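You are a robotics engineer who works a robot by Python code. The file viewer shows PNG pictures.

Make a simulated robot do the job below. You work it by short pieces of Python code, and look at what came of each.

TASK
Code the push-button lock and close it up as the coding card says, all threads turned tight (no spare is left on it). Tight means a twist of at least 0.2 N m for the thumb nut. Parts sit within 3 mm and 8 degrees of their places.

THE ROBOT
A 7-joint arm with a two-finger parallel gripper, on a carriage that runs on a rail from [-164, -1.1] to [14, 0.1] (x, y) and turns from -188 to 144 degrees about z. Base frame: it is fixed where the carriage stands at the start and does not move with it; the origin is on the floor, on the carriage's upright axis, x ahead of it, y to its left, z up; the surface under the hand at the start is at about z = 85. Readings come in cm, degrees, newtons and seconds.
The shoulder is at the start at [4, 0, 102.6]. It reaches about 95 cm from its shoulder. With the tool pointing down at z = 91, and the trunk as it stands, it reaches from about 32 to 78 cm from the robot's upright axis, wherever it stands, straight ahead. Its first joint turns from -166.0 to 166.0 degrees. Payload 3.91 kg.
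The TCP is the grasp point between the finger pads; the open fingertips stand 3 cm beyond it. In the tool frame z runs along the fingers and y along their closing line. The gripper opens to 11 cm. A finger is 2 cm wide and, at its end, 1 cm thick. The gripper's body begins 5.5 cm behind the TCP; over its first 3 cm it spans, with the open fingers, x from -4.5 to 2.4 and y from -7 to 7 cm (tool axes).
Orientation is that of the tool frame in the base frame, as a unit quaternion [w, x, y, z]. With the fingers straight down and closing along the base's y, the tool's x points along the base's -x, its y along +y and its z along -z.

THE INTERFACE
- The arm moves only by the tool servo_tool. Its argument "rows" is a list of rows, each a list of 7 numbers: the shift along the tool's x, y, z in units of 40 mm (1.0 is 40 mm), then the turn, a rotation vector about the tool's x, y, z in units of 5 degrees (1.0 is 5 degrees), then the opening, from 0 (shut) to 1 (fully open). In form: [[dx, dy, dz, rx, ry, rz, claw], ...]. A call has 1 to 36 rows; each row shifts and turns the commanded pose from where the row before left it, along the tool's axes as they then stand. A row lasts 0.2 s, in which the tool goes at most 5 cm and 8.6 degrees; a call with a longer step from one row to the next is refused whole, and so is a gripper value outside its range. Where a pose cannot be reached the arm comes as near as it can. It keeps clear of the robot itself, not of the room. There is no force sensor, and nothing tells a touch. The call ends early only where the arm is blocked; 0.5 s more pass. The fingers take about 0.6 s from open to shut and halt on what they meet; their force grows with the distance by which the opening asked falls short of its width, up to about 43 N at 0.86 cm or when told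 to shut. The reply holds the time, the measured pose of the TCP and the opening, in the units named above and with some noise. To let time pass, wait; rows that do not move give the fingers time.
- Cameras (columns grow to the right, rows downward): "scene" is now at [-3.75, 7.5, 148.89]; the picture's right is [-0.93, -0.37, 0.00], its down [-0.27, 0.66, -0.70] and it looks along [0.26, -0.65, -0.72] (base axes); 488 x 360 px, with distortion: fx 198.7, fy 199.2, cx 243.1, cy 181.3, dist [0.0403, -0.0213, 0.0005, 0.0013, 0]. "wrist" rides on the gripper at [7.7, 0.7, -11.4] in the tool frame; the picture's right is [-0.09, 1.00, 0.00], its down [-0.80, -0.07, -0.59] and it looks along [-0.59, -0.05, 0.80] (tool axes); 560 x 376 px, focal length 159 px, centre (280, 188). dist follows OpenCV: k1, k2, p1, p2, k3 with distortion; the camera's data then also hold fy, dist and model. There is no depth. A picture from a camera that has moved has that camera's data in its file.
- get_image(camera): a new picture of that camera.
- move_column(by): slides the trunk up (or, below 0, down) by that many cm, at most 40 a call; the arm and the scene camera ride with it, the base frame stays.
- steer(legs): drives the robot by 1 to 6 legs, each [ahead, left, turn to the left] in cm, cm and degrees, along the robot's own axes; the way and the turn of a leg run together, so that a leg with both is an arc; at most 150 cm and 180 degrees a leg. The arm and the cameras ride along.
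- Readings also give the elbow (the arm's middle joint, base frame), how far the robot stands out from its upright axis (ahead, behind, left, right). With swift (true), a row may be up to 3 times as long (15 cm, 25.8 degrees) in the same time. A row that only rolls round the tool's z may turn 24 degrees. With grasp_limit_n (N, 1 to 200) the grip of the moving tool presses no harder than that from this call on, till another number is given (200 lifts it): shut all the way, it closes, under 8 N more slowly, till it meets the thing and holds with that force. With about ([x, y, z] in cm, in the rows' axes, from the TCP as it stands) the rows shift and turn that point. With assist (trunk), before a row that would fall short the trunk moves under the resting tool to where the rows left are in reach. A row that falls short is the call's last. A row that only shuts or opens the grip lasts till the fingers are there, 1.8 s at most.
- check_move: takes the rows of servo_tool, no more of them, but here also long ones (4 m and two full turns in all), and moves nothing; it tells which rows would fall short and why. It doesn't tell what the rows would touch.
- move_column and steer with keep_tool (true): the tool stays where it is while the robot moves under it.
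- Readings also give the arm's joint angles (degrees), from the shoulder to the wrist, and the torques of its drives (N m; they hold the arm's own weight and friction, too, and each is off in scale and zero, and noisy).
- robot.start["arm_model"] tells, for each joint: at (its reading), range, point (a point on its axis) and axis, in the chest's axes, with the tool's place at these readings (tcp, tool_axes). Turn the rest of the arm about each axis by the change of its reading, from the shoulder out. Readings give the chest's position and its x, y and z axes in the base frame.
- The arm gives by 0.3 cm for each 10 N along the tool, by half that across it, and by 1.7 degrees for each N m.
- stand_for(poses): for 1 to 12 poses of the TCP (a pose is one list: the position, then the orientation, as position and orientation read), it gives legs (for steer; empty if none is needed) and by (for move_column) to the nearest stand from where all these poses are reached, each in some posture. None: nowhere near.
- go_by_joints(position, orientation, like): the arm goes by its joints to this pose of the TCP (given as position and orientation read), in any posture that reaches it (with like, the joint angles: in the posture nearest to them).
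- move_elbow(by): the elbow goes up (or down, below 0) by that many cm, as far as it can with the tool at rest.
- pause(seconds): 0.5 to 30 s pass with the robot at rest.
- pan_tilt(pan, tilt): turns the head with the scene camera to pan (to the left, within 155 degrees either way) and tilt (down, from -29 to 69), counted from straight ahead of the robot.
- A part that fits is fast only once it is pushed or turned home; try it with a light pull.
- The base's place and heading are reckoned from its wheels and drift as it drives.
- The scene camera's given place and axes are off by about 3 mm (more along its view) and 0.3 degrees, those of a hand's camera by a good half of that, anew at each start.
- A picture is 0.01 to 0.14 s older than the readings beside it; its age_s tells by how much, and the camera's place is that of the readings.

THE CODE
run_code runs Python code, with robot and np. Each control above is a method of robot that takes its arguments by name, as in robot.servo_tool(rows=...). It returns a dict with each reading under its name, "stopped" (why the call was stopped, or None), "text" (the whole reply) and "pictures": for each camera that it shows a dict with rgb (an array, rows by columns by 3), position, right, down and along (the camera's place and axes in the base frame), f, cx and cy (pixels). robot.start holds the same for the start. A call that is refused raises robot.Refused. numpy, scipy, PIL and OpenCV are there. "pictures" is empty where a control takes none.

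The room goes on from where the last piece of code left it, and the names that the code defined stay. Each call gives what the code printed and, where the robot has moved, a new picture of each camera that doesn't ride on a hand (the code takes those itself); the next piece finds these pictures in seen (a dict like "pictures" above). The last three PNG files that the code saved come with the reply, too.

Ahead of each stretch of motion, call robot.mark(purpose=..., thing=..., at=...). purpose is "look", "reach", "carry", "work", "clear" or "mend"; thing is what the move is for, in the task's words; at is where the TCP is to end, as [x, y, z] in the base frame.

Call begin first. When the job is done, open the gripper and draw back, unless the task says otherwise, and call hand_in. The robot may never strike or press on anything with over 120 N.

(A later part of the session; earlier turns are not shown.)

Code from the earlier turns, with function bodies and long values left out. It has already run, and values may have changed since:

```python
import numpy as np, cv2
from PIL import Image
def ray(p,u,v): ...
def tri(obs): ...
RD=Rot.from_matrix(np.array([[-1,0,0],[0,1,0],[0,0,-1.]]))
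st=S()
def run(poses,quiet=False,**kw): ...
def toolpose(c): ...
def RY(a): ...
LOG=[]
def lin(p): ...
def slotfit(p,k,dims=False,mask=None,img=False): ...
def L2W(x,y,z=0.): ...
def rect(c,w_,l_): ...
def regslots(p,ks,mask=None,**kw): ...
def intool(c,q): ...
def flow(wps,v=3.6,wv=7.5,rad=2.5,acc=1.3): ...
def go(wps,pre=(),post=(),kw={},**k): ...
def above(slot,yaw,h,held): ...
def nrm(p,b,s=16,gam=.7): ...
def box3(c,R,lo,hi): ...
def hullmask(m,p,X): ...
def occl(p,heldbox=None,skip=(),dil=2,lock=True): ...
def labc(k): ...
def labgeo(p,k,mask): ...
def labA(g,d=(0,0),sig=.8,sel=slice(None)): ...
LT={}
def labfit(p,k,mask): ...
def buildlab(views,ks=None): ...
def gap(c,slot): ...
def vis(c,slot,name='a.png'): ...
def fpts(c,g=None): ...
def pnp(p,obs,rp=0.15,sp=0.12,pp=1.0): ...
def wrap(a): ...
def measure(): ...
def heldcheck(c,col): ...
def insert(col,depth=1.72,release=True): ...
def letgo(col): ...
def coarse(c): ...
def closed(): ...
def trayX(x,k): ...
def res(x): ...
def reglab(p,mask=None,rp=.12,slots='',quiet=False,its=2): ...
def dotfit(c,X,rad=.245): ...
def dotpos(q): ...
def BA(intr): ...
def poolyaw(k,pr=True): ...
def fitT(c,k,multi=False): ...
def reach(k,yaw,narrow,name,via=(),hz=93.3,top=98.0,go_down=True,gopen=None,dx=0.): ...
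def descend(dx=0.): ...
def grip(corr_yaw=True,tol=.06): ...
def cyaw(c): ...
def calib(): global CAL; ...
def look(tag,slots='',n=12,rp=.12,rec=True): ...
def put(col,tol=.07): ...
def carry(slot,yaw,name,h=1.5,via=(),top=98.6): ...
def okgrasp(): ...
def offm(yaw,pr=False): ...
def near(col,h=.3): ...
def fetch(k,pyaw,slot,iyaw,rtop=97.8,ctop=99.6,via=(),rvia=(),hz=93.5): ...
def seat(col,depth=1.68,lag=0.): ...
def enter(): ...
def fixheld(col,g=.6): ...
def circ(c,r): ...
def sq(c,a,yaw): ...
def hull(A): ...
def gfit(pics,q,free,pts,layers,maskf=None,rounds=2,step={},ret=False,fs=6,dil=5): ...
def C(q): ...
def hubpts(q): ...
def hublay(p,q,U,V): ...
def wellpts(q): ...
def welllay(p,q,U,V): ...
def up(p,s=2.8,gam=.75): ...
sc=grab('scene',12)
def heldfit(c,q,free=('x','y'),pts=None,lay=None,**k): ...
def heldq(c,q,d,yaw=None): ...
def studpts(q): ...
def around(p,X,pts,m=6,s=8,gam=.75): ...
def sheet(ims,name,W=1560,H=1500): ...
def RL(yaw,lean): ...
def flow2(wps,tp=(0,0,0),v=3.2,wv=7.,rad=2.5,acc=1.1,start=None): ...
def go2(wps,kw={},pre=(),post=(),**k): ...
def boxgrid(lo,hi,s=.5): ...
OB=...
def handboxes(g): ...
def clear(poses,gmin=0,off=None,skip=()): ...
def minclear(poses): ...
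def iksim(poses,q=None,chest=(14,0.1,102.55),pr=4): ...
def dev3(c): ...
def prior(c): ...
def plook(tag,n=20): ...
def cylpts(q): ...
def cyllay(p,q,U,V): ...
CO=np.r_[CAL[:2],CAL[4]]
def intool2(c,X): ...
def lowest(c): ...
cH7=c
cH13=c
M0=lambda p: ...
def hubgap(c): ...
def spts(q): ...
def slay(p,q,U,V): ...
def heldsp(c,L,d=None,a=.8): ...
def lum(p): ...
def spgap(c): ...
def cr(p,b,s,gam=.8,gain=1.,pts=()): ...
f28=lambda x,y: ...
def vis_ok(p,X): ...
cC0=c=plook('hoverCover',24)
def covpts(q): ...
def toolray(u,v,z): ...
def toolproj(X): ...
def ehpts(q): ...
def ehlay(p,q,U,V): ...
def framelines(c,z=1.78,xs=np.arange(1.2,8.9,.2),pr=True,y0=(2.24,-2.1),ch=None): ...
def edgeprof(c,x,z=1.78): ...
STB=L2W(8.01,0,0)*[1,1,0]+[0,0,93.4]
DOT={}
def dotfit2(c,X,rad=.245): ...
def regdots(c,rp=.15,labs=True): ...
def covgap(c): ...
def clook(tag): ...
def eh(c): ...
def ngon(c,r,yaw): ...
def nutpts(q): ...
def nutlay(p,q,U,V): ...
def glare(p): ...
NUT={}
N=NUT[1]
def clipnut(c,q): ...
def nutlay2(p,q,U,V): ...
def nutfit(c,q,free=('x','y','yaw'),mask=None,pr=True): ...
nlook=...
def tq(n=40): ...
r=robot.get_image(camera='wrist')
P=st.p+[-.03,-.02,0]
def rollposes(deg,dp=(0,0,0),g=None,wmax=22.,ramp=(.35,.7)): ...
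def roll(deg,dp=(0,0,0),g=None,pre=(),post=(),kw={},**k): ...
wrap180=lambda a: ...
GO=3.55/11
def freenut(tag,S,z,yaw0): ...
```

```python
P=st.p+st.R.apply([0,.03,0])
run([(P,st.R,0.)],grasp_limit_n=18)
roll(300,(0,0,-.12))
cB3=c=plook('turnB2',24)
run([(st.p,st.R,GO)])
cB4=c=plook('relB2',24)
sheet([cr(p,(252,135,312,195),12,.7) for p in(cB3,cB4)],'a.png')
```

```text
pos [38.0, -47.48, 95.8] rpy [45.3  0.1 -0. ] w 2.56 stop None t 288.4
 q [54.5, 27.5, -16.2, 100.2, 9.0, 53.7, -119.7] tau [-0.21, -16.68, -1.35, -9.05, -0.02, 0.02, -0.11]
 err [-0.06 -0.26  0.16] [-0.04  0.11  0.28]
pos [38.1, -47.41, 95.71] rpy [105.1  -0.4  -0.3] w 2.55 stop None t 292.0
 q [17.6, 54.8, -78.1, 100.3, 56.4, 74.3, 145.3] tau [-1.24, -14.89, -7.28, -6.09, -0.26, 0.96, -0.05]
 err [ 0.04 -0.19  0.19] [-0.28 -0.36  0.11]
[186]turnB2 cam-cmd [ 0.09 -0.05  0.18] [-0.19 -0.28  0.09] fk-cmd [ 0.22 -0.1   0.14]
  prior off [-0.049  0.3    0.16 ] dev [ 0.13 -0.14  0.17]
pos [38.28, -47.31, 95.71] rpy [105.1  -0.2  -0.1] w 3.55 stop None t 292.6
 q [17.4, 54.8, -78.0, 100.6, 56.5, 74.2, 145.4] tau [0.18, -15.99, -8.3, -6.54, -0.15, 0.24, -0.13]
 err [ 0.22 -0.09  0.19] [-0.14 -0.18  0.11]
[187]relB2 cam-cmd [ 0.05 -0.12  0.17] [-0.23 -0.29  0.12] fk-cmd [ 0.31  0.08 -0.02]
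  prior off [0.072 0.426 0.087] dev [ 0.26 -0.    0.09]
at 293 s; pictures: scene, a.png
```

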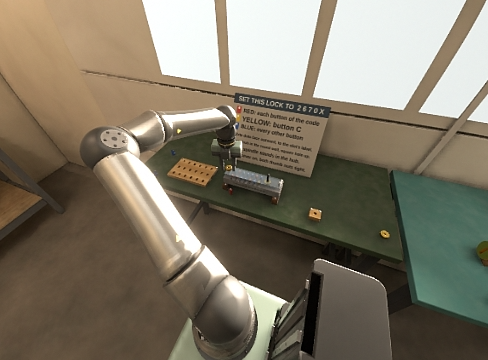

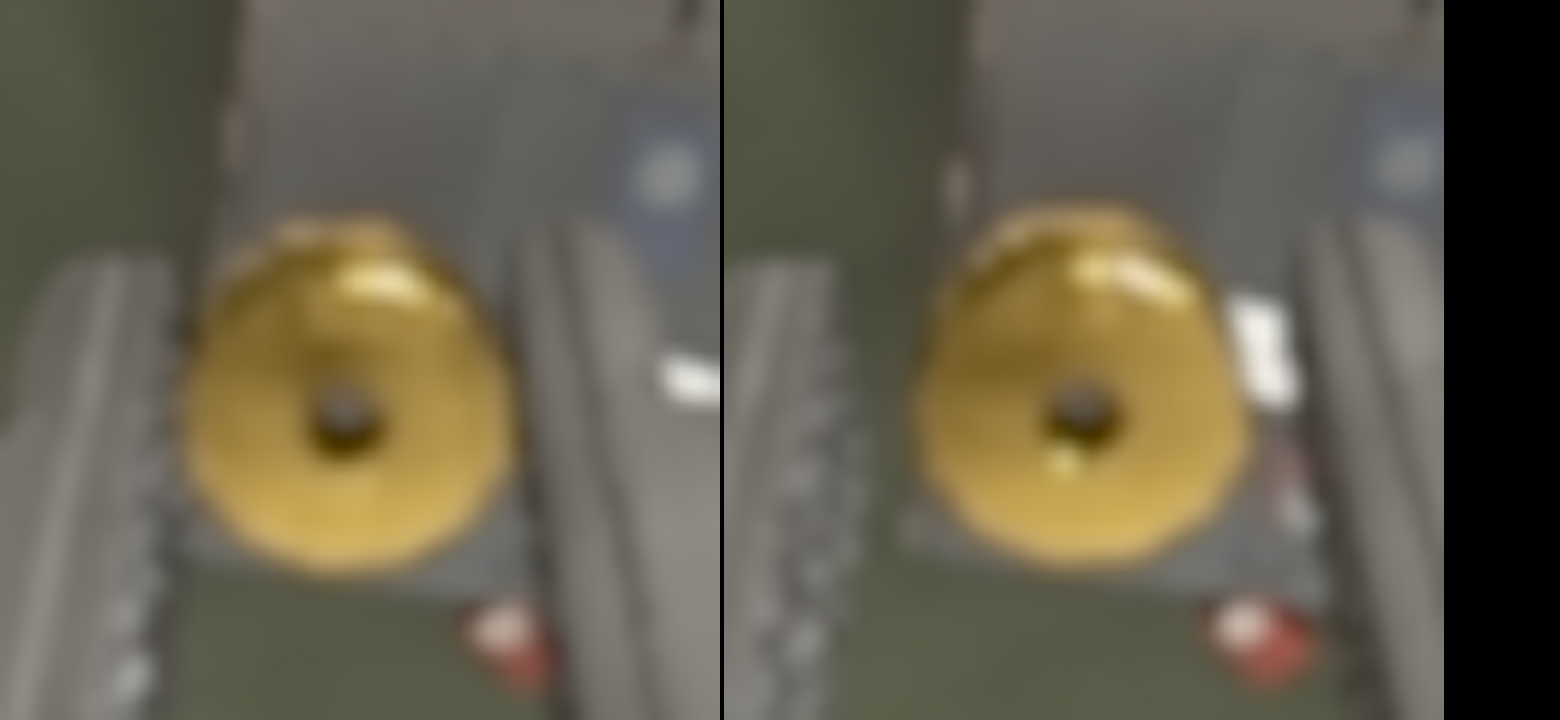

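```python
roll(-300)
cB5,X,da=freenut('openB',STB,93.85,st.yaw)
```

```text
pos [38.07, -47.33, 95.7] rpy [45.3  0.  -0. ] w 3.55 stop None t 296.2
 q [55.9, 27.4, -14.2, 100.2, 8.1, 53.4, -118.9] tau [-0.88, -17.26, -1.78, -9.04, -0.1, 0.12, -0.07]
 err [ 0.01 -0.11  0.18] [0.   0.   0.28]
[188]openB cam-cmd [-0.03 -0.11  0.19] [-0.02  0.17  0.36] fk-cmd [ 0.2  -0.05  0.11]
  prior off [0.092 0.219 0.14 ] dev [ 0.1  -0.08  0.14]
dots 123845XZC [-0.191  0.034 -0.063  0.069 -0.234 -0.728] rms 0.084
  off [0.011 0.191 0.107]
  fit {'x': 37.93, 'y': -47.01, 'z': 93.85, 'r': 1.32, 'H': 1.0, 'h': 0.35, 'yaw': 43.35, 'rms': 24.04}
  nut in tool [0.091 0.109 1.777] flat err -1.3
  top on stud axis [ 37.896 -47.042  93.932] in tool [0.138 0.112 1.695]
at 296 s; pictures: scene, b.png
```

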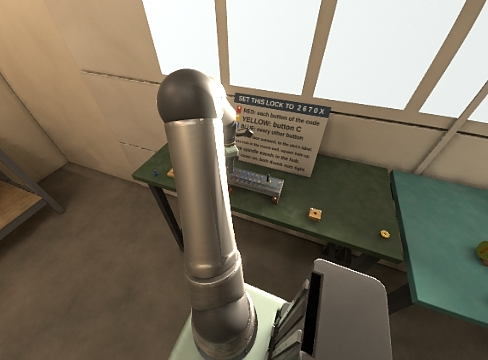

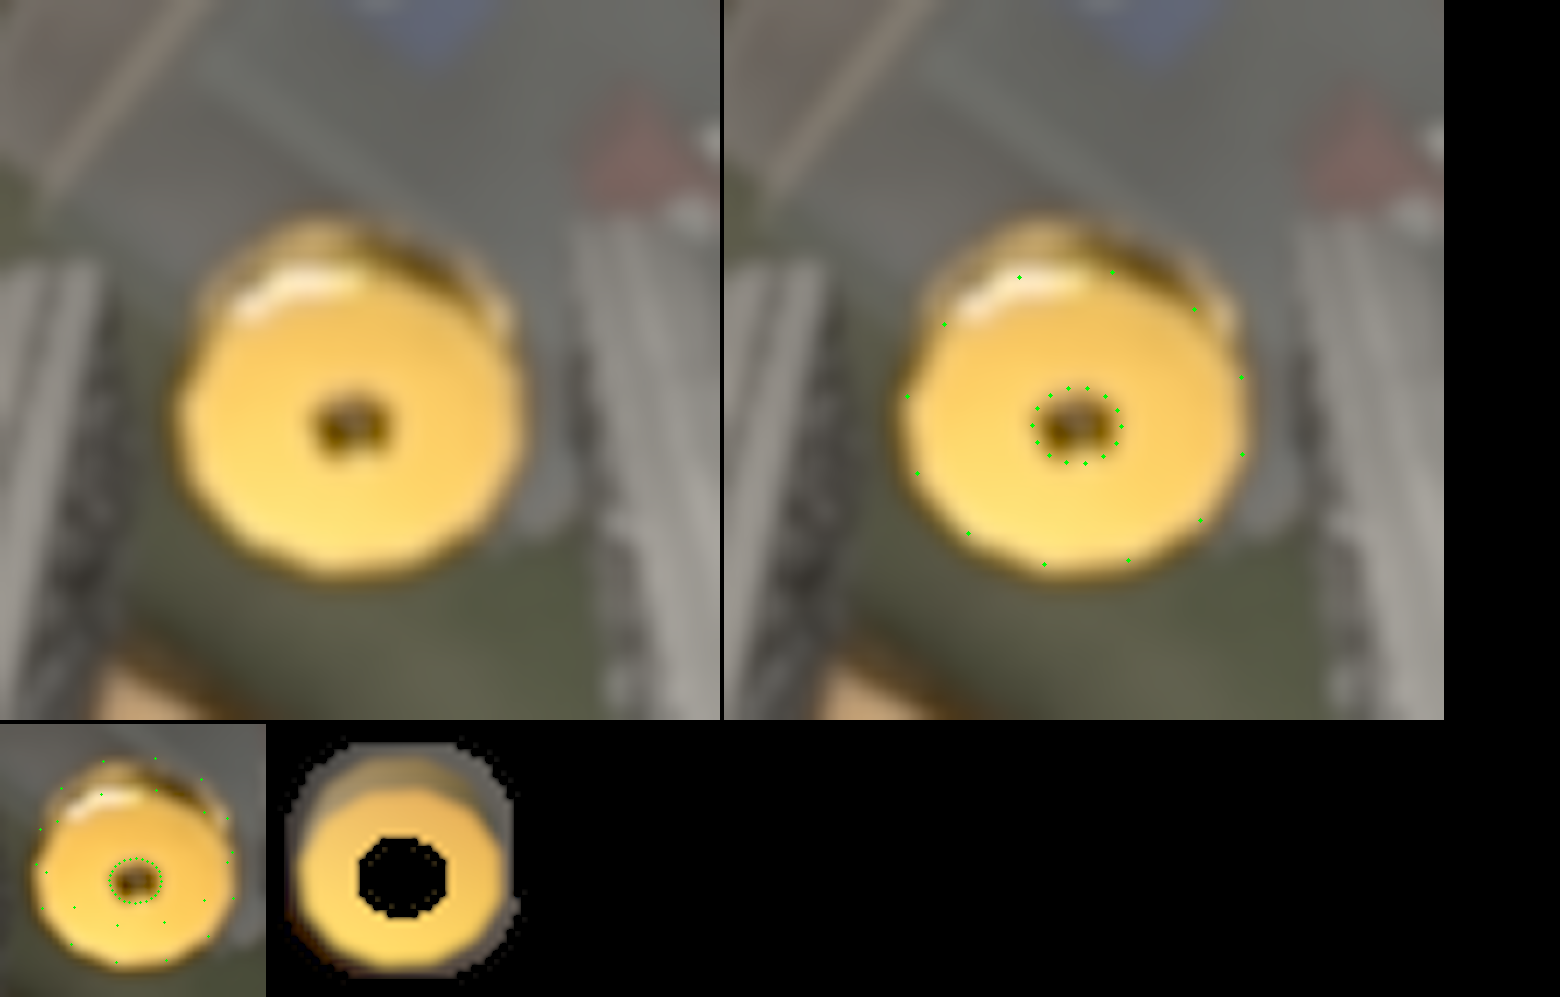

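```python
def stroke(deg,dz=-.07,F=18,d=None):
    P=st.p if d is None else st.p+st.R.apply([d[0],d[1],0])
    run([(P,st.R,0.)],grasp_limit_n=F,quiet=True); w0=st.last['gripper_width']; t0=st.last['joint torques'][6]
    r=roll(deg,(0,0,dz)); print('  STROKE w',w0,'->',r['gripper_width'],'tau7',t0,'->',r['joint torques'][6]); return r
def back(deg,dz=.05):
    run([(st.p,st.R,GO)],quiet=True); return roll(-deg,(0,0,dz),kw=dict(quiet=True))
r=stroke(300,d=(-.03,.02))
if abs(r['joint torques'][6]+.07)<.17:
    back(330); cB6,X,da=freenut('openB',STB,93.85,st.yaw); print(st.last['joint angles'])
```

```text
pos [38.1, -47.23, 95.58] rpy [105.1  -0.1  -0.1] w 2.56 stop None t 300.7
 q [17.4, 55.5, -78.6, 100.5, 57.0, 74.8, 144.8] tau [-0.14, -16.38, -8.77, -6.63, -0.37, 0.76, -0.06]
 err [ 0.03 -0.05  0.13] [-0.07 -0.09  0.11]
  STROKE w 2.56 -> 2.56 tau7 0.01 -> -0.06
[189]openB cam-cmd [-0.02 -0.14  0.16] [-0.14  0.39  0.16] fk-cmd [0.2  0.05 0.15]
  prior off [0.006 0.432 0.126] dev [0.08 0.05 0.13]
dots 1273450XZYC [-0.216 -0.092 -0.029  0.228 -0.284 -0.969] rms 0.072
  off [-0.031  0.34   0.139]
  fit {'x': 37.95, 'y': -47.04, 'z': 93.85, 'r': 1.32, 'H': 1.0, 'h': 0.35, 'yaw': 79.35, 'rms': 9.3}
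  nut in tool [0.22  0.023 1.789] flat err 5.2
  top on stud axis [ 37.946 -47.056  93.873] in tool [0.233 0.025 1.766]
[59.5, 26.9, -9.3, 100.4, 5.0, 53.2, -146.1]
at 305 s; pictures: scene, b.png
```

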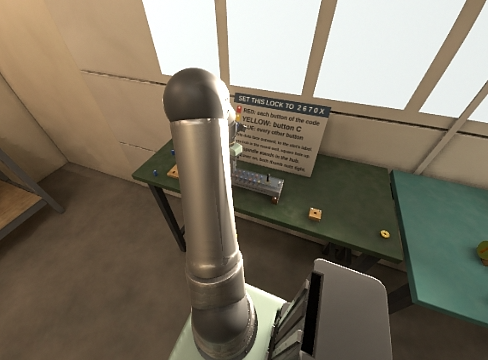

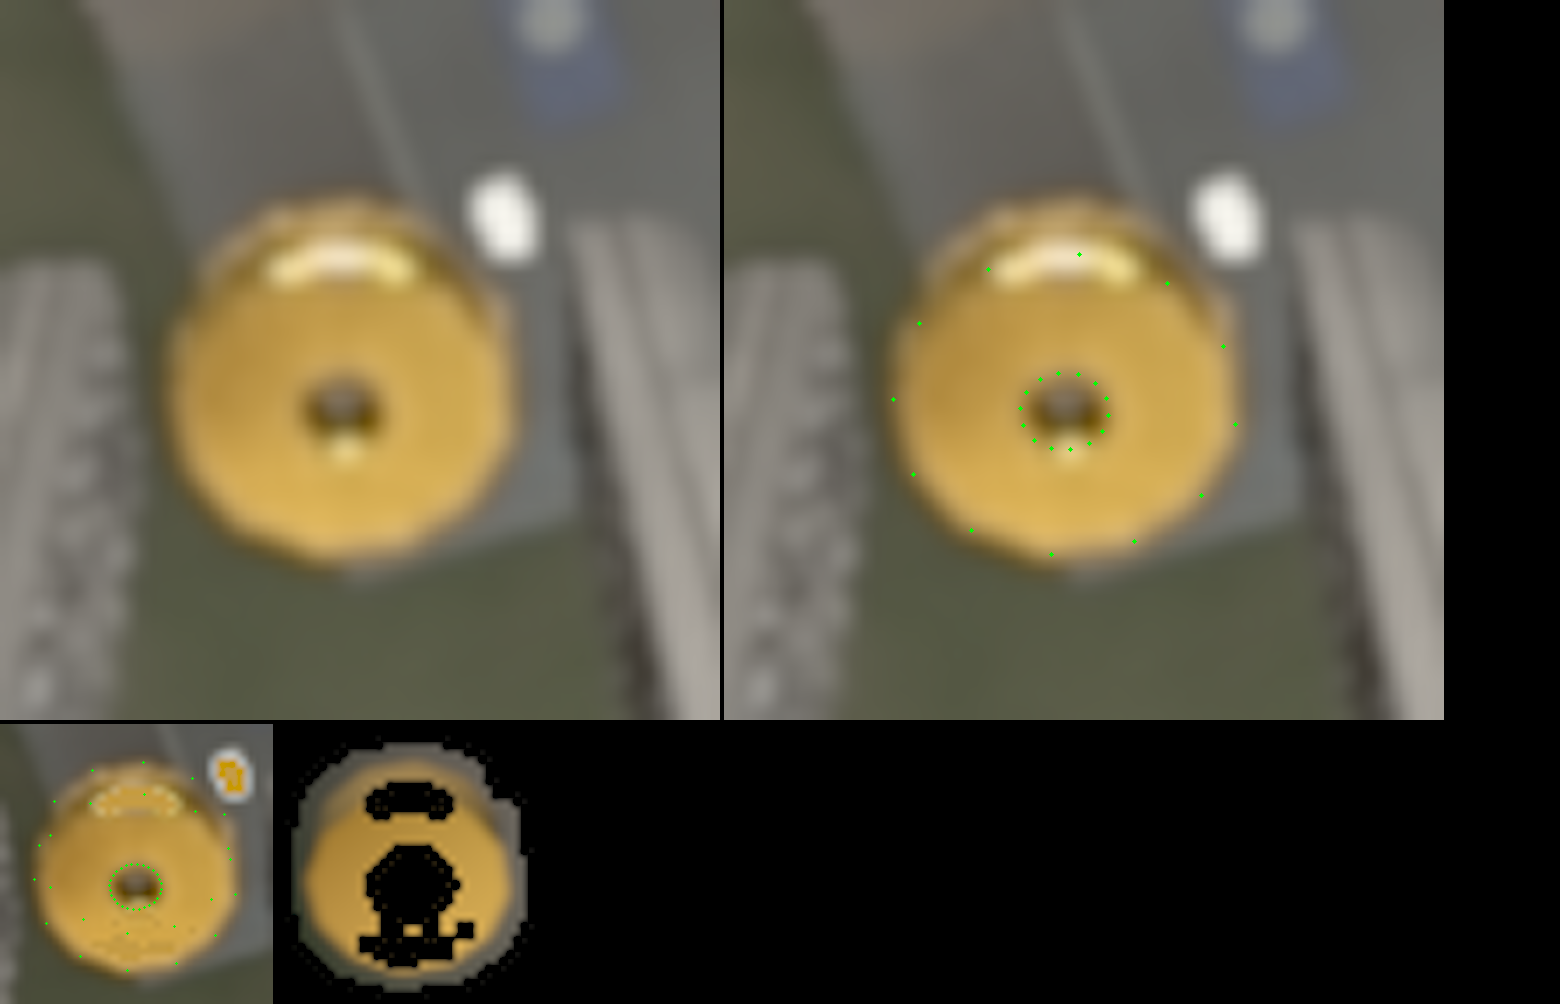

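```python
c=plook('chk',24)
cl=reglab(c,its=3); cd=regdots(c); print(cd['e'].round(2).T)
pts=np.r_[[L2W(x,y) for x in(-14.7,9.4) for y in(-3.5,3.5)],[DOT[k] for k in DOT],[labc(k) for k in LT]]
sheet([cr(c,(260,60,560,260),5,.8,1.3,pts)],'a.png')
print(st.last['text'])
```

```text
[190]chk cam-cmd [-0.02 -0.14  0.16] [-0.14  0.39  0.16] fk-cmd [0.2  0.05 0.15]
  prior off [0.006 0.432 0.126] dev [0.08 0.05 0.13]
reg 12345Y|tray10 [-0.226 -0.087 -0.058  0.263 -0.332 -0.89 ] rms 0.184
dots 1273450XZYC [-0.216 -0.091 -0.027  0.224 -0.285 -0.967] rms 0.071
[[-0.06  0.05  0.01  0.01  0.06  0.    0.03  0.03 -0.03 -0.2   0.02]
 [-0.05 -0.02  0.18 -0.05 -0.03 -0.06  0.11 -0.06  0.04  0.03  0.01]]
clock: 305.0
position: [38.03, -47.13, 95.61]
orientation: [-0.002, -0.61, 0.792, 0.001]
gripper_width: 3.59
joint angles: [59.5, 26.9, -9.3, 100.4, 5.0, 53.2, -146.1]
joint torques: [-0.09, -17.03, -0.82, -8.73, -0.09, 0.08, -0.12]
elbow: [27.62, -17.87, 134.66]
joints allow a turn about the tool's z of: [360.0, -80.0]
trunk travel left (down, up): [-47.1, 11.9]
robot x, y, heading: [13.69, 0.08, -0.2]
stands out: [30.3, 199.1, 22.0, 57.3]
chest position: [13.85, 0.21, 102.53]
chest axes: [[1.0, -0.0014, 0.0], [0.0014, 1.0, 0.0001], [0.0, -0.0001, 1.0]]
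head pan, tilt: [-68.2, 45.7]
at 305 s; pictures: a.png
```

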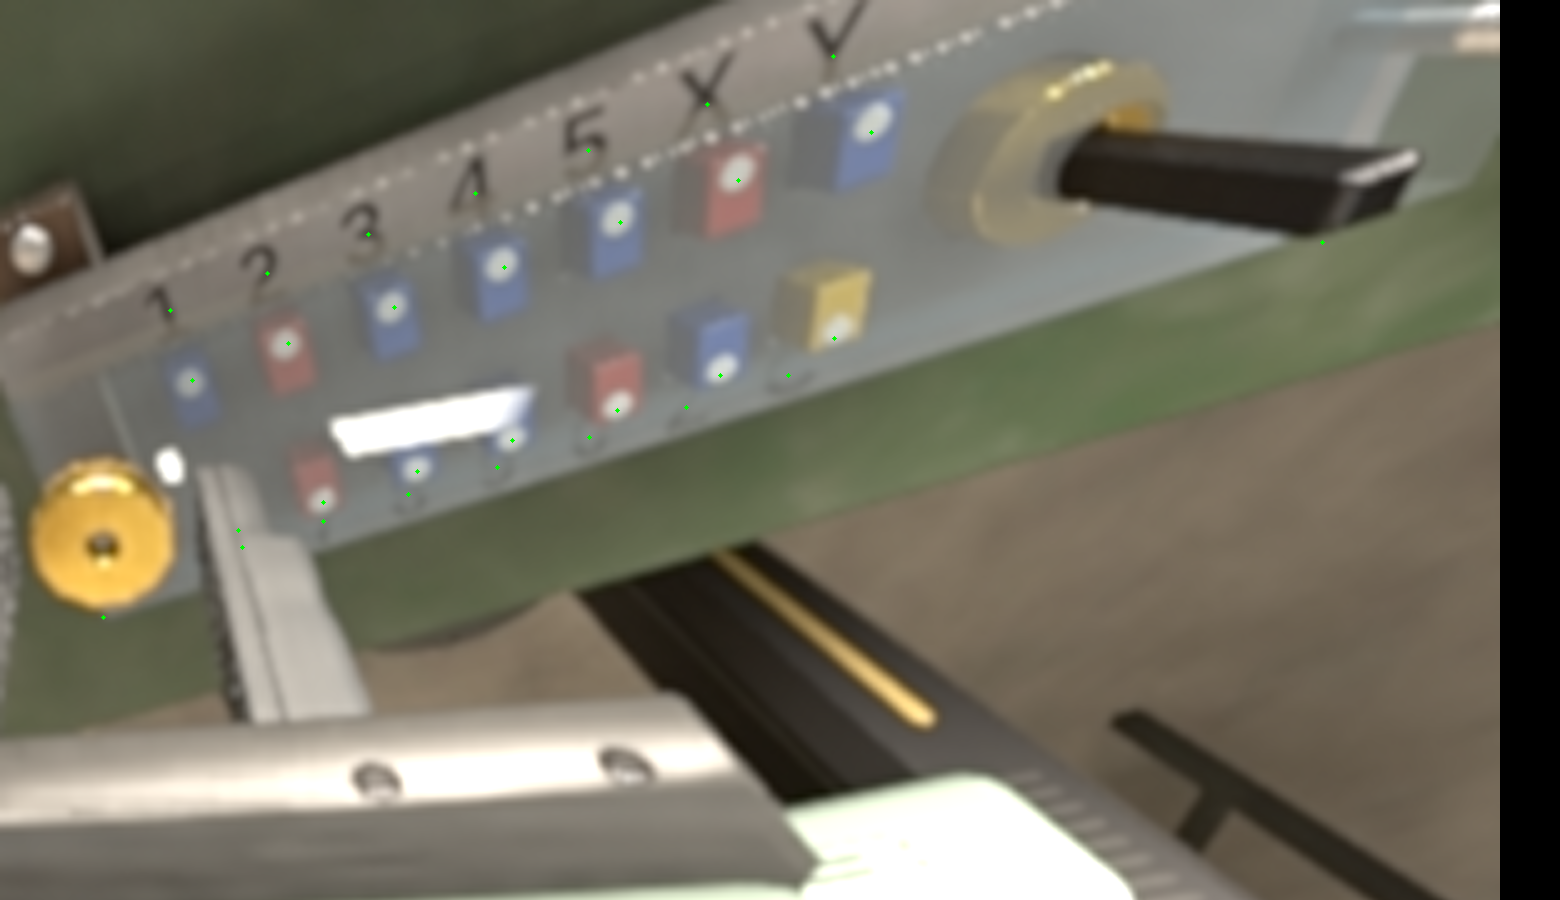

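```python
for i in range(2):
    r=stroke(330,dz=-.08)
    if abs(r['joint torques'][6]+.07)>.17 or r['gripper_width']>2.63: print('TIGHT?'); break
    back(330,dz=.04); cB6,X,da=freenut('openB',STB,93.75,st.yaw); print(st.last['joint angles'],st.last['position'])
    if abs(da)>7: break
```

```text
pos [38.1, -47.34, 95.65] rpy [105.1  -0.3  -0. ] w 2.54 stop None t 309.7
 q [17.4, 54.9, -78.3, 100.7, 56.5, 74.4, 145.1] tau [-0.88, -16.37, -8.42, -6.82, 0.11, 0.25, 0.02]
 err [ 0.03 -0.16  0.23] [-0.05 -0.25  0.11]
  STROKE w 2.54 -> 2.54 tau7 -0.03 -> 0.02
[191]openB cam-cmd [-0.05 -0.01 -0.  ] [0.12 0.36 0.43] fk-cmd [ 0.1   0.05 -0.02]
  prior off [-0.027  0.411  0.009] dev [ 0.04  0.03 -0.  ]
dots 1273450XZYC [-0.26  -0.032 -0.045  0.144 -0.179 -1.078] rms 0.06
  off [-0.114  0.358 -0.009]
  fit {'x': 37.93, 'y': -47.05, 'z': 93.75, 'r': 1.32, 'H': 1.0, 'h': 0.35, 'yaw': 78.55, 'rms': 9.91}
  nut in tool [ 0.231 -0.045  1.7  ] flat err 4.2
  top on stud axis [ 37.929 -47.05   93.748] in tool [ 0.23  -0.045  1.702]
[60.7, 27.0, -7.9, 100.5, 4.3, 53.0, -145.9] [38.05, -47.17, 95.48]
pos [38.0, -47.18, 95.54] rpy [105.4  -0.1   0.1] w 2.61 stop None t 318.7
 q [17.5, 55.2, -78.2, 100.6, 56.8, 74.5, 144.7] tau [-1.08, -16.13, -8.7, -6.33, 0.13, 0.15, 0.02]
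 err [-0.07  0.    0.16] [ 0.09 -0.07  0.37]
  STROKE w 2.55 -> 2.61 tau7 -0.04 -> 0.02
[192]openB cam-cmd [-0.02 -0.06 -0.1 ] [0.05 0.29 0.22] fk-cmd [ 0.1   0.01 -0.05]
  prior off [-0.057  0.386  0.018] dev [0.01 0.   0.01]
dots 1273450XZYC [-0.149 -0.069 -0.138  0.217 -0.18  -0.858] rms 0.056
  off [-0.061  0.321 -0.084]
  fit {'x': 37.92, 'y': -47.09, 'z': 93.75, 'r': 1.32, 'H': 1.0, 'h': 0.35, 'yaw': 65.99, 'rms': 9.76}
  nut in tool [0.25  0.015 1.585] flat err -8.4
  top on stud axis [ 37.936 -47.052  93.68 ] in tool [0.21  0.011 1.656]
[60.4, 27.1, -8.3, 100.5, 4.5, 52.9, -145.8] [37.99, -47.19, 95.49]
at 323 s; pictures: scene, b.png
```

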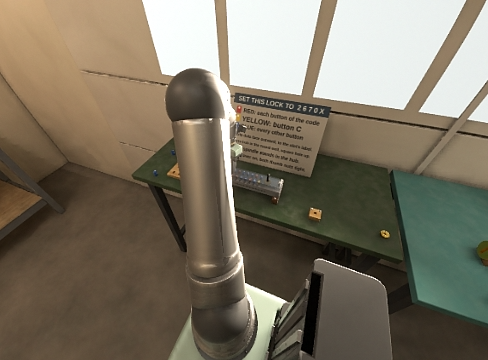

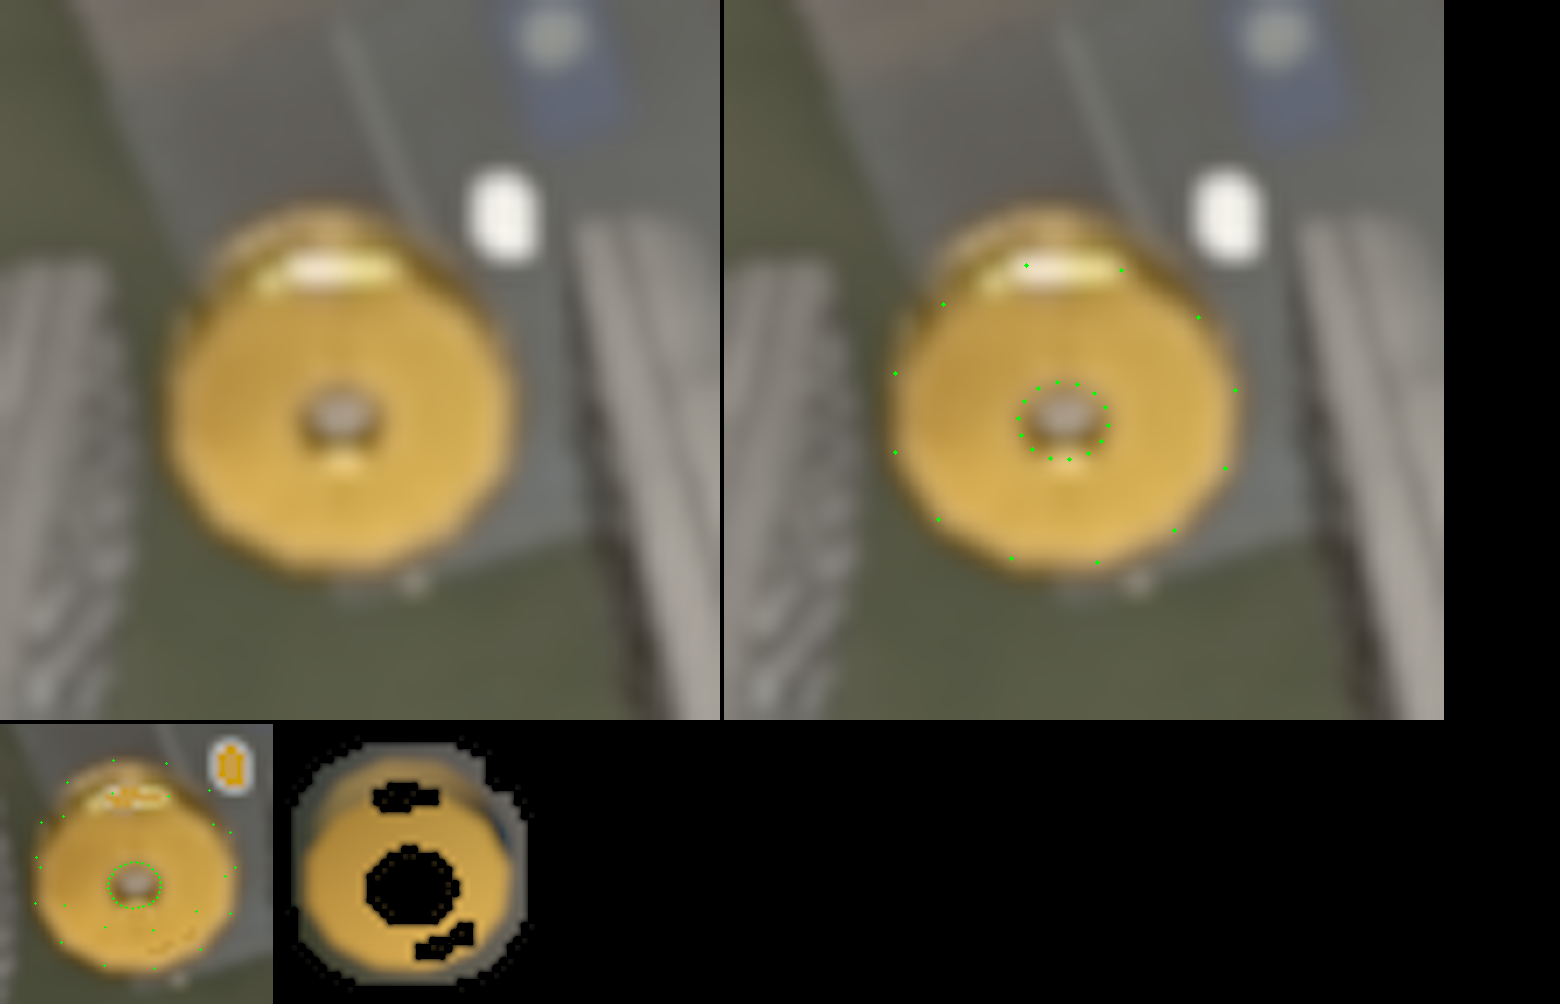

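```python
robot.mark(purpose='work',thing='thumb nut (first): turn it tight',at=[*STB[:2],95.5])
st.yaw-=8.5; P=st.p+st.R.apply([0.0,-.04,0])+[0,0,.05]
run([(P,RY(st.yaw+3),st.g),(P,RY(st.yaw),st.g),(P,RY(st.yaw),0.)],grasp_limit_n=32)
def snug(deg,n=3):
    ps=[(st.p,RY(st.yaw-deg*(i+1)/n),0.) for i in range(n)]; r=run(ps); st.yaw-=deg; return r
if st.last['gripper_width']>2.8: run([(st.p,st.R,0.)])
cT0=plook('snug0',16)
r=snug(12)
cT1=plook('snug1',16)
sheet([cr(p,(252,135,312,195),12,.7) for p in(cT0,cT1)],'a.png')
```

```text
pos [38.01, -47.23, 95.58] rpy [66.7  0.1  0.2] w 2.53 stop None t 324.8
 q [59.1, 27.2, -10.0, 100.3, 5.6, 53.2, -138.2] tau [-1.13, -16.51, -1.07, -8.69, -0.01, 0.14, -0.12]
 err [-0.1  -0.04  0.11] [0.19 0.13 0.24]
[193]snug0 cam-cmd [-0.04 -0.04  0.05] [0.14 0.17 0.22] fk-cmd [ 0.11 -0.01  0.  ]
  prior off [-0.035  0.341  0.06 ] dev [ 0.01 -0.02  0.06]
pos [38.05, -47.17, 95.58] rpy [55.2  0.1  0.2] w 2.56 stop None t 325.8
 q [57.3, 27.3, -12.3, 100.4, 7.0, 53.3, -127.8] tau [-0.73, -16.7, -1.91, -8.92, 0.24, 0.1, 0.33]
 err [-0.06  0.02  0.11] [0.2  0.1  0.68]
[194]snug1 cam-cmd [ 0.04 -0.07 -0.04] [0.16 0.19 0.61] fk-cmd [0.13 0.07 0.  ]
  prior off [0.019 0.366 0.06 ] dev [0.04 0.05 0.06]
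at 326 s; pictures: scene, a.png
```

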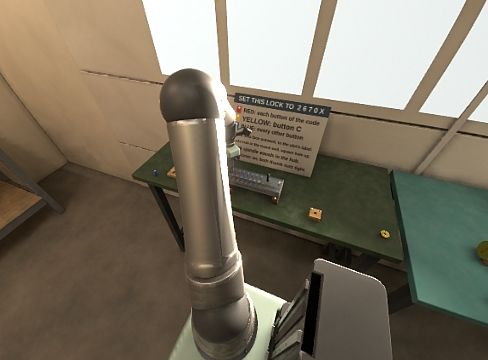

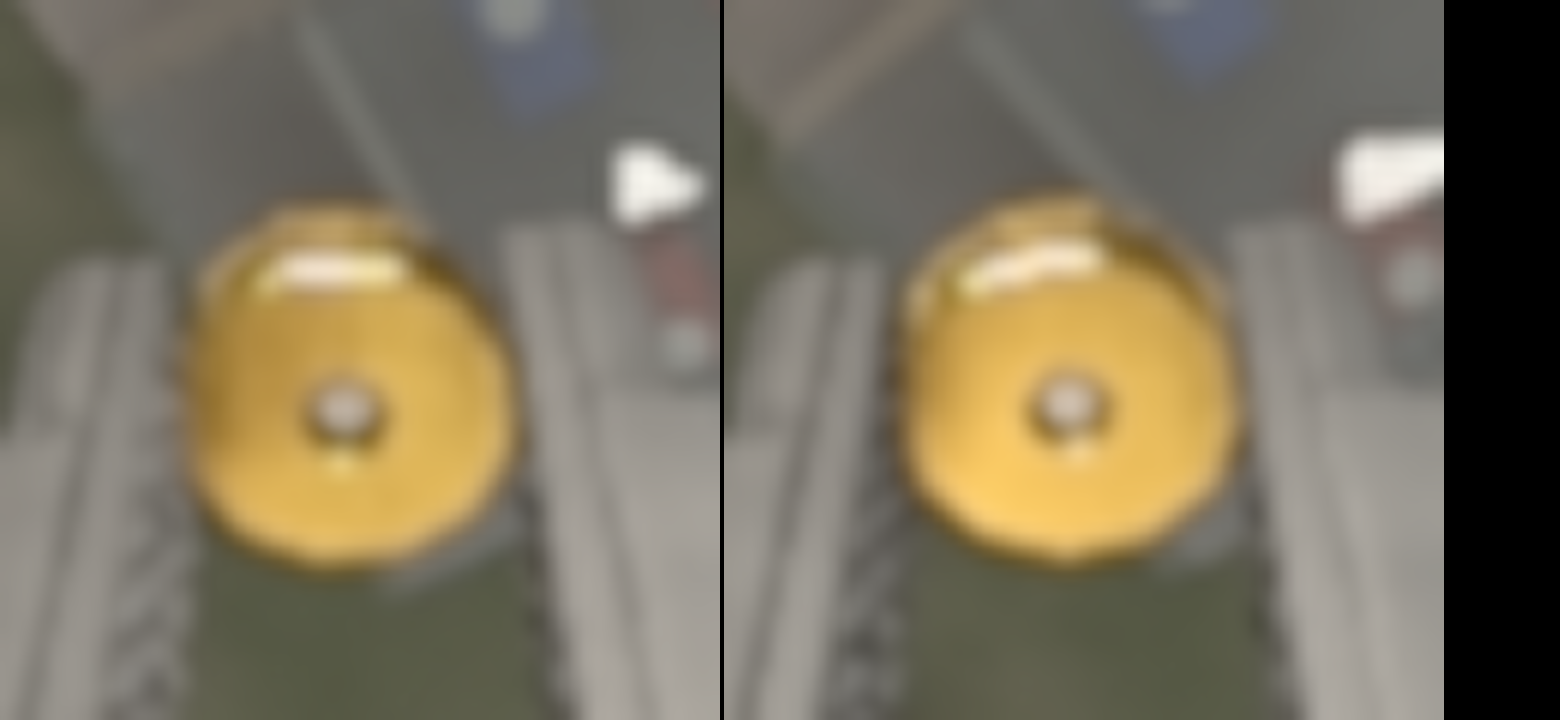

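```python
for p,y0 in((cT0,66),(cT1,63)):
    p=regdots(p); q,d,da,ims=nutfit(p,dict(N,x=STB[0]+.03,y=STB[1]-.02,z=93.68,yaw=y0))
robot.mark(purpose='clear',thing='thumb nut (first), tight',at=[*STB[:2],100])
run([(st.p,st.R,GO)])
cB9,X,da=freenut('relB',STB,93.68,64)
```

```text
dots 1273450XZYC [-0.107 -0.102 -0.126  0.246 -0.282 -0.238] rms 0.071
  fit {'x': 37.96, 'y': -47.06, 'z': 93.68, 'r': 1.32, 'H': 1.0, 'h': 0.35, 'yaw': 67.64, 'rms': 14.94}
  nut in tool [0.172 0.024 1.771] flat err 1.2
dots 127345XZYC [-0.065 -0.114 -0.121  0.184 -0.328  0.213] rms 0.068
  fit {'x': 37.96, 'y': -47.04, 'z': 93.68, 'r': 1.32, 'H': 1.0, 'h': 0.35, 'yaw': 61.86, 'rms': 18.49}
  nut in tool [0.223 0.028 1.775] flat err 6.5
pos [38.05, -47.17, 95.58] rpy [54.7  0.2  0.2] w 3.56 stop None t 326.4
 q [57.2, 27.4, -12.4, 100.4, 7.0, 53.3, -127.2] tau [-0.4, -16.64, -1.73, -8.71, -0.06, 0.11, 0.0]
 err [-0.06  0.02  0.11] [0.15 0.21 0.17]
[195]relB cam-cmd [ 0.02 -0.06 -0.03] [0.1  0.17 0.14] fk-cmd [ 0.13  0.08 -0.08]
  prior off [0.018 0.371 0.023] dev [0.04 0.05 0.01]
dots 127345XZYC [-0.077 -0.089 -0.083  0.208 -0.27  -0.167] rms 0.073
  off [ 0.012  0.309 -0.015]
  fit {'x': 37.89, 'y': -47.05, 'z': 93.68, 'r': 1.32, 'H': 1.0, 'h': 0.35, 'yaw': 63.52, 'rms': 19.6}
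  nut in tool [0.276 0.087 1.774] flat err 9.0
  top on stud axis [ 37.896 -47.04   93.663] in tool [0.266 0.086 1.791]
at 326 s; pictures: scene, b.png
```

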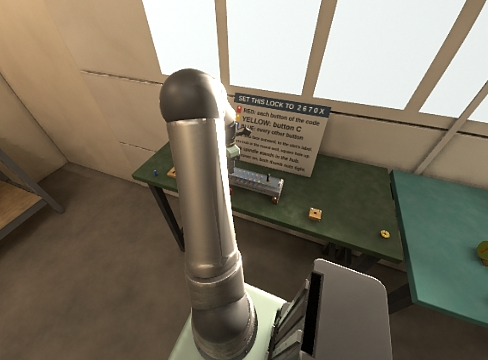

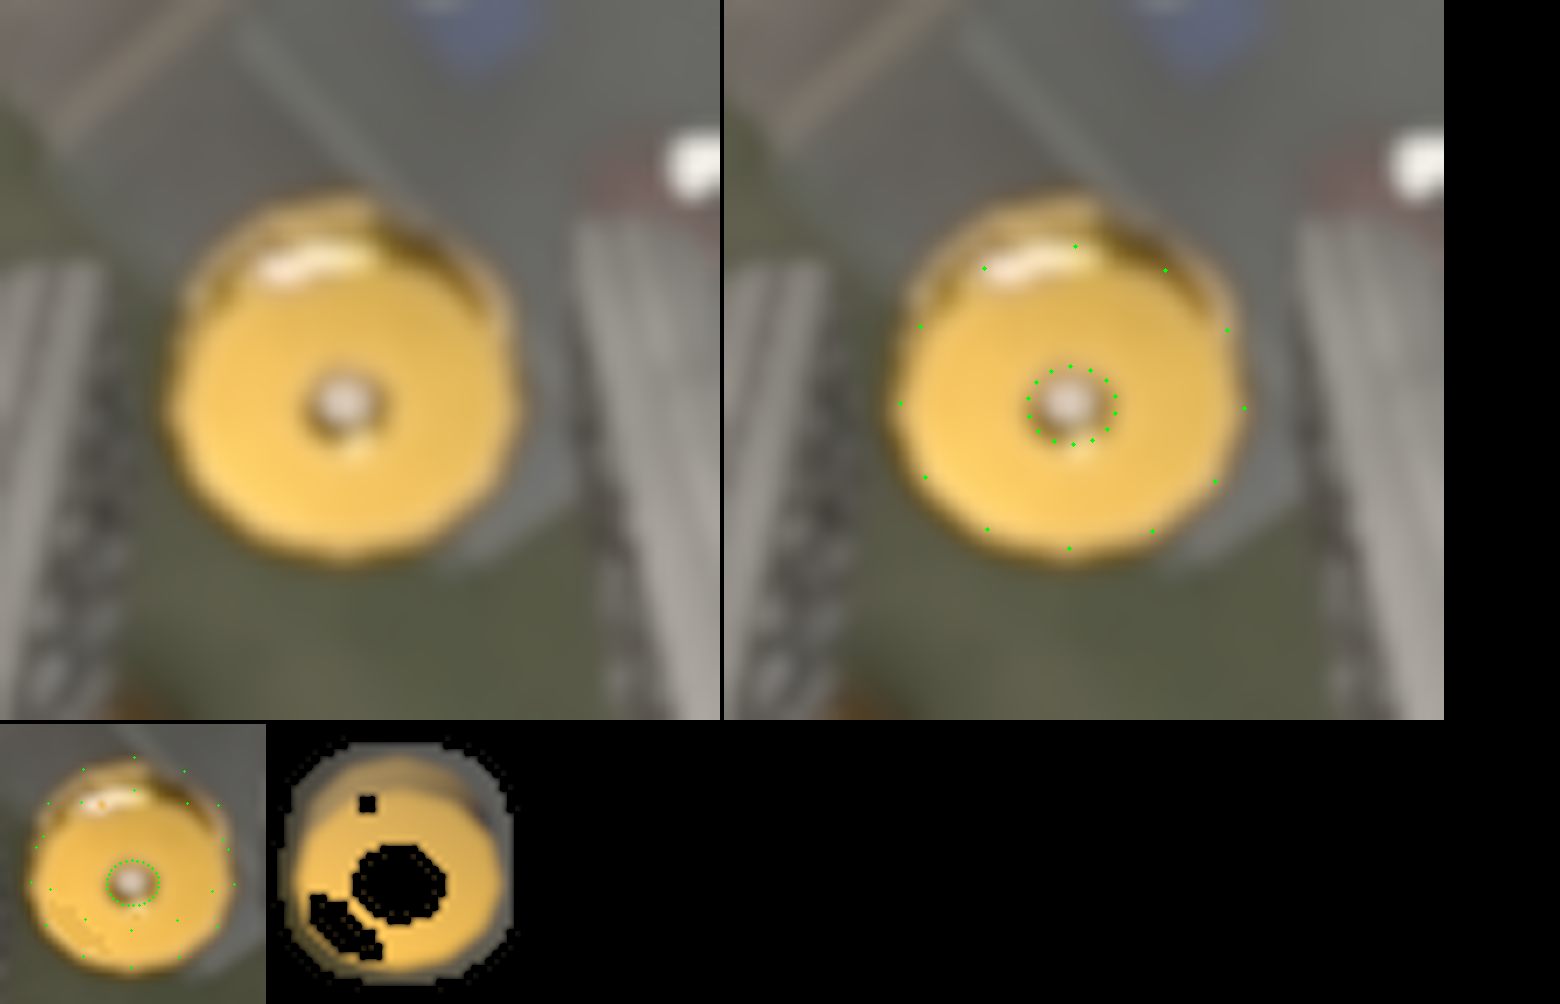

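```python
OB['nutB']=boxgrid((36.5,-48.4,92.3),(39.3,-45.7,93.7)); OB.pop('nut1')
N=NUT[2]; N.update(r=1.32); yaw=-67.7; GO=3.55/11
P=np.array([N['x'],N['y'],91.0])-CO-np.array([0.05,-.15,.15])
robot.mark(purpose='reach',thing='thumb nut (second)',at=[N['x'],N['y'],88.3])
wps=[(*st.p[:2],97.3,st.yaw,st.g),(*st.p[:2],100.1,st.yaw-2,st.g),(14,-45.3,100.1,-5,GO),(P[0]+2.5,P[1]-.2,94.5,yaw+5,GO),(*P,yaw,GO)]
ps,_=flow(wps,v=4.0); clear(ps[3:],skip=('nut2',)); print(iksim(ps,pr=0)[-1].round(0))
go(wps,v=4.0)
cM0=c=plook('hoverNut2',20); q,d,da,ims=nutfit(c,N)
sheet(ims+[around(c,nutpts(q),np.r_[nutpts(q)[:12],nutpts(q)[24::2]],s=14,m=14)],'b.png')
```

```text
{'studA': (3.6, 6), 'studB': (3.8, 6), 'spindle': (1.3, 6), 'nutB': (3.6, 6), 'table_f': (3.0, 4)}
[107.  47. -41.  84.  34.  61. -88.]
pos [-22.63, -43.15, 90.79] rpy [-67.7   0.1   0.1] w 3.56 stop None t 331.3
 q [107.0, 47.7, -41.6, 84.4, 34.0, 61.0, -88.3] tau [0.01, -20.28, -4.92, -8.1, -0.07, 0.08, -0.12]
 err [-0.05 -0.11 -0.05] [ 0.06  0.1  -0.03]
[196]hoverNut2 cam-cmd [-0.13 -0.01  0.01] [ 0.27  0.12 -0.08] fk-cmd [ 0.08 -0.1  -0.03]
  prior off [-0.2   -0.086 -0.026] dev [ 0.01 -0.1  -0.04]
  fit {'x': -22.76, 'y': -42.86, 'z': 86.35, 'r': 1.32, 'H': 1.0, 'h': 0.35, 'yaw': 23.42, 'rms': 4.24}
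  nut in tool [0.22  0.121 4.465] flat err 1.2
at 331 s; pictures: scene, b.png
```

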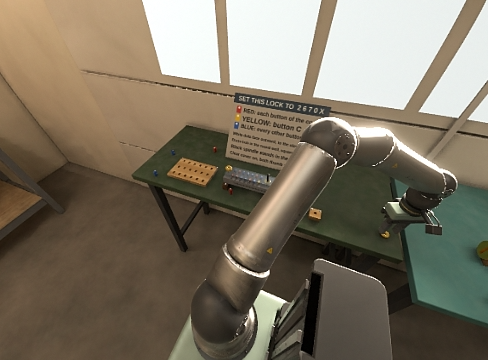

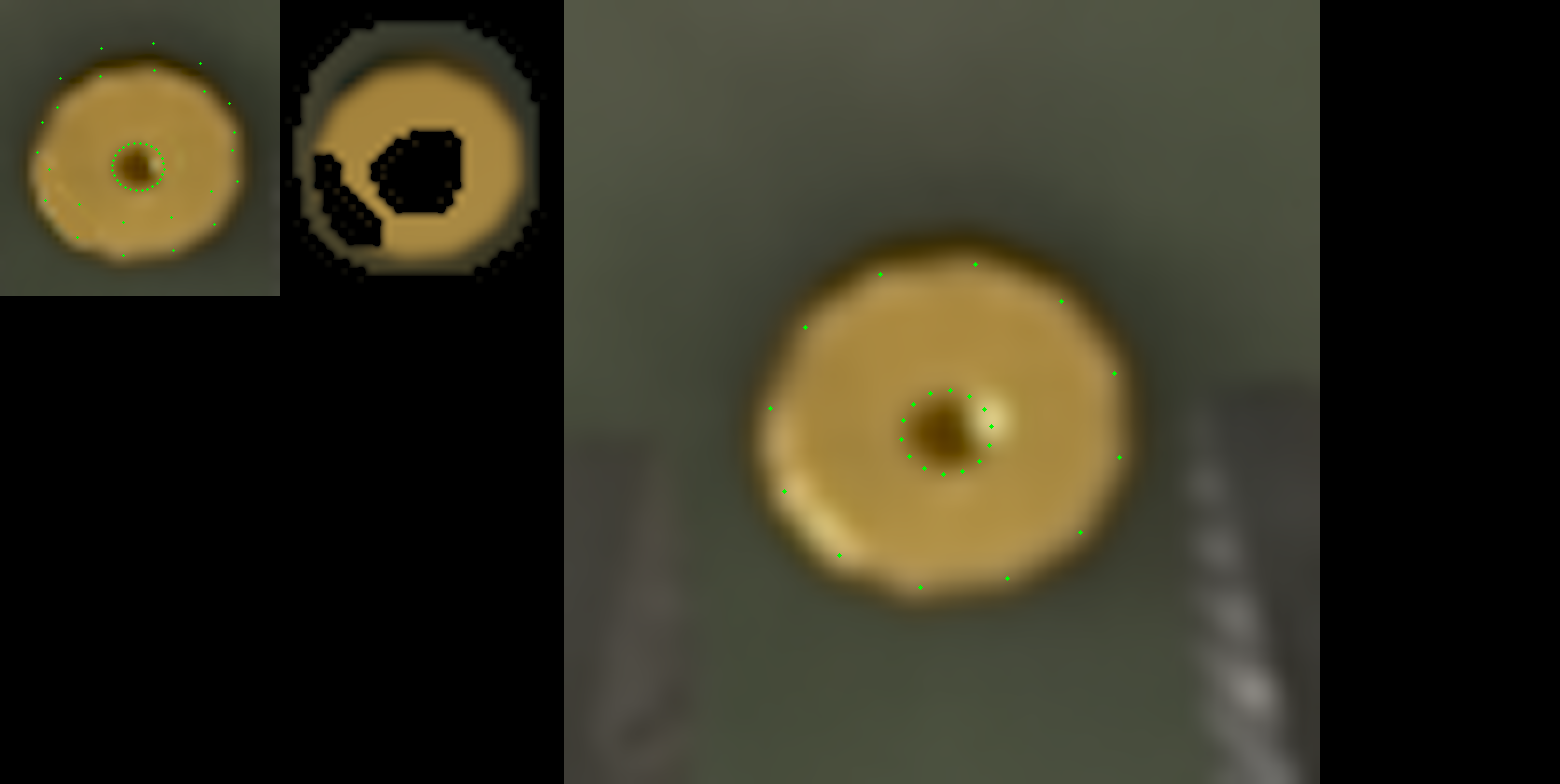

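```python
def plane(p,a,b):
    n=np.cross(ray(p,*a),ray(p,*b)); n/=np.linalg.norm(n); return n,n@p['position']
pl=[plane(cH13,f28(247,5),f28(265,722)),plane(sc,(1252/3.2-.34,548/3.2-.34),(1322/3.2-.34,962/3.2-.34)),plane(cH7,f28(0,365),f28(340,530))]
for y in(-35,-45,-55):
    A=np.array([[n[0],n[2]] for n,d_ in pl[:2]]); b=np.array([d_-n[1]*y for n,d_ in pl[:2]]); print(y,np.linalg.solve(A,b))
print(tri([(cC0,*f28(137,570)),(sc,1322/3.2-.34,962/3.2-.34)]))
Image.fromarray(up(cM0,2)).save('a.png')
```

```text
-35 [-21.853  95.308]
-45 [-22.283  94.599]
-55 [-22.713  93.89 ]
(array([-28.888, -25.243,  85.069]), [array([-0.29, -5.95]), array([ 3.42, -0.65])])
at 331 s; pictures: a.png
```

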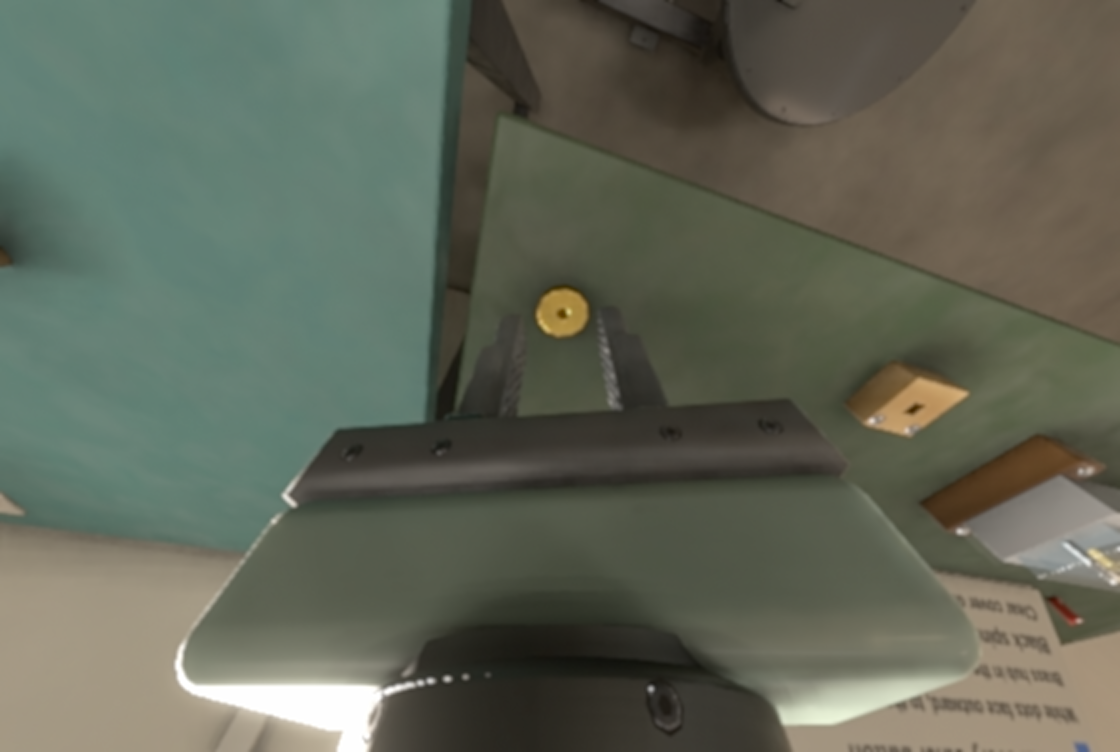

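```python
p0=plane(cM0,(449/2-.25,2),(427/2-.25,415/2-.25))
for other in pl:
    A=np.array([[n[0],n[2]] for n,d_ in(p0,other)]); b=np.array([d_-n[1]*-43 for n,d_ in(p0,other)]); print(np.linalg.solve(A,b))
```

```text
[-29.859  85.143]
[-31.69   78.855]
[-29.226  87.316]
at 331 s; pictures: none, as the robot has not moved
```

```python
N.update(x=q['x'],y=q['y'],yaw=23.)
P=st.p+st.R.apply(d-[.193,.07,1.9])+[-.03,.04,-.03]
go([(*P[:2],st.p[2]-1.0,st.yaw+.6,st.g),(*P,st.yaw+.6,st.g)],v=2,acc=.8)
cM1=c=plook('graspNut2',24); q,d,da,ims=nutfit(c,N)
sheet(ims+[around(c,nutpts(q),np.r_[nutpts(q)[:12],nutpts(q)[24::2]],s=14,m=14)],'b.png')
```

```text
pos [-22.55, -43.12, 88.24] rpy [-67.2  -0.1   0.1] w 3.56 stop None t 332.4
 q [107.6, 49.4, -40.1, 85.4, 35.0, 58.2, -89.4] tau [-0.14, -20.51, -5.52, -8.19, -0.1, 0.06, -0.12]
 err [ 0.02 -0.16 -0.  ] [ 0.1  -0.06 -0.06]
[197]graspNut2 cam-cmd [ 0.11 -0.23 -0.03] [ 0.15  0.11 -0.09] fk-cmd [ 0.21 -0.23 -0.  ]
  prior off [-0.107 -0.17   0.007] dev [ 0.11 -0.2  -0.  ]
  fit {'x': -22.8, 'y': -42.8, 'z': 86.35, 'r': 1.32, 'H': 1.0, 'h': 0.35, 'yaw': 23.01, 'rms': 3.57}
  nut in tool [0.345 0.02  1.903] flat err 0.2
at 332 s; pictures: scene, b.png
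```

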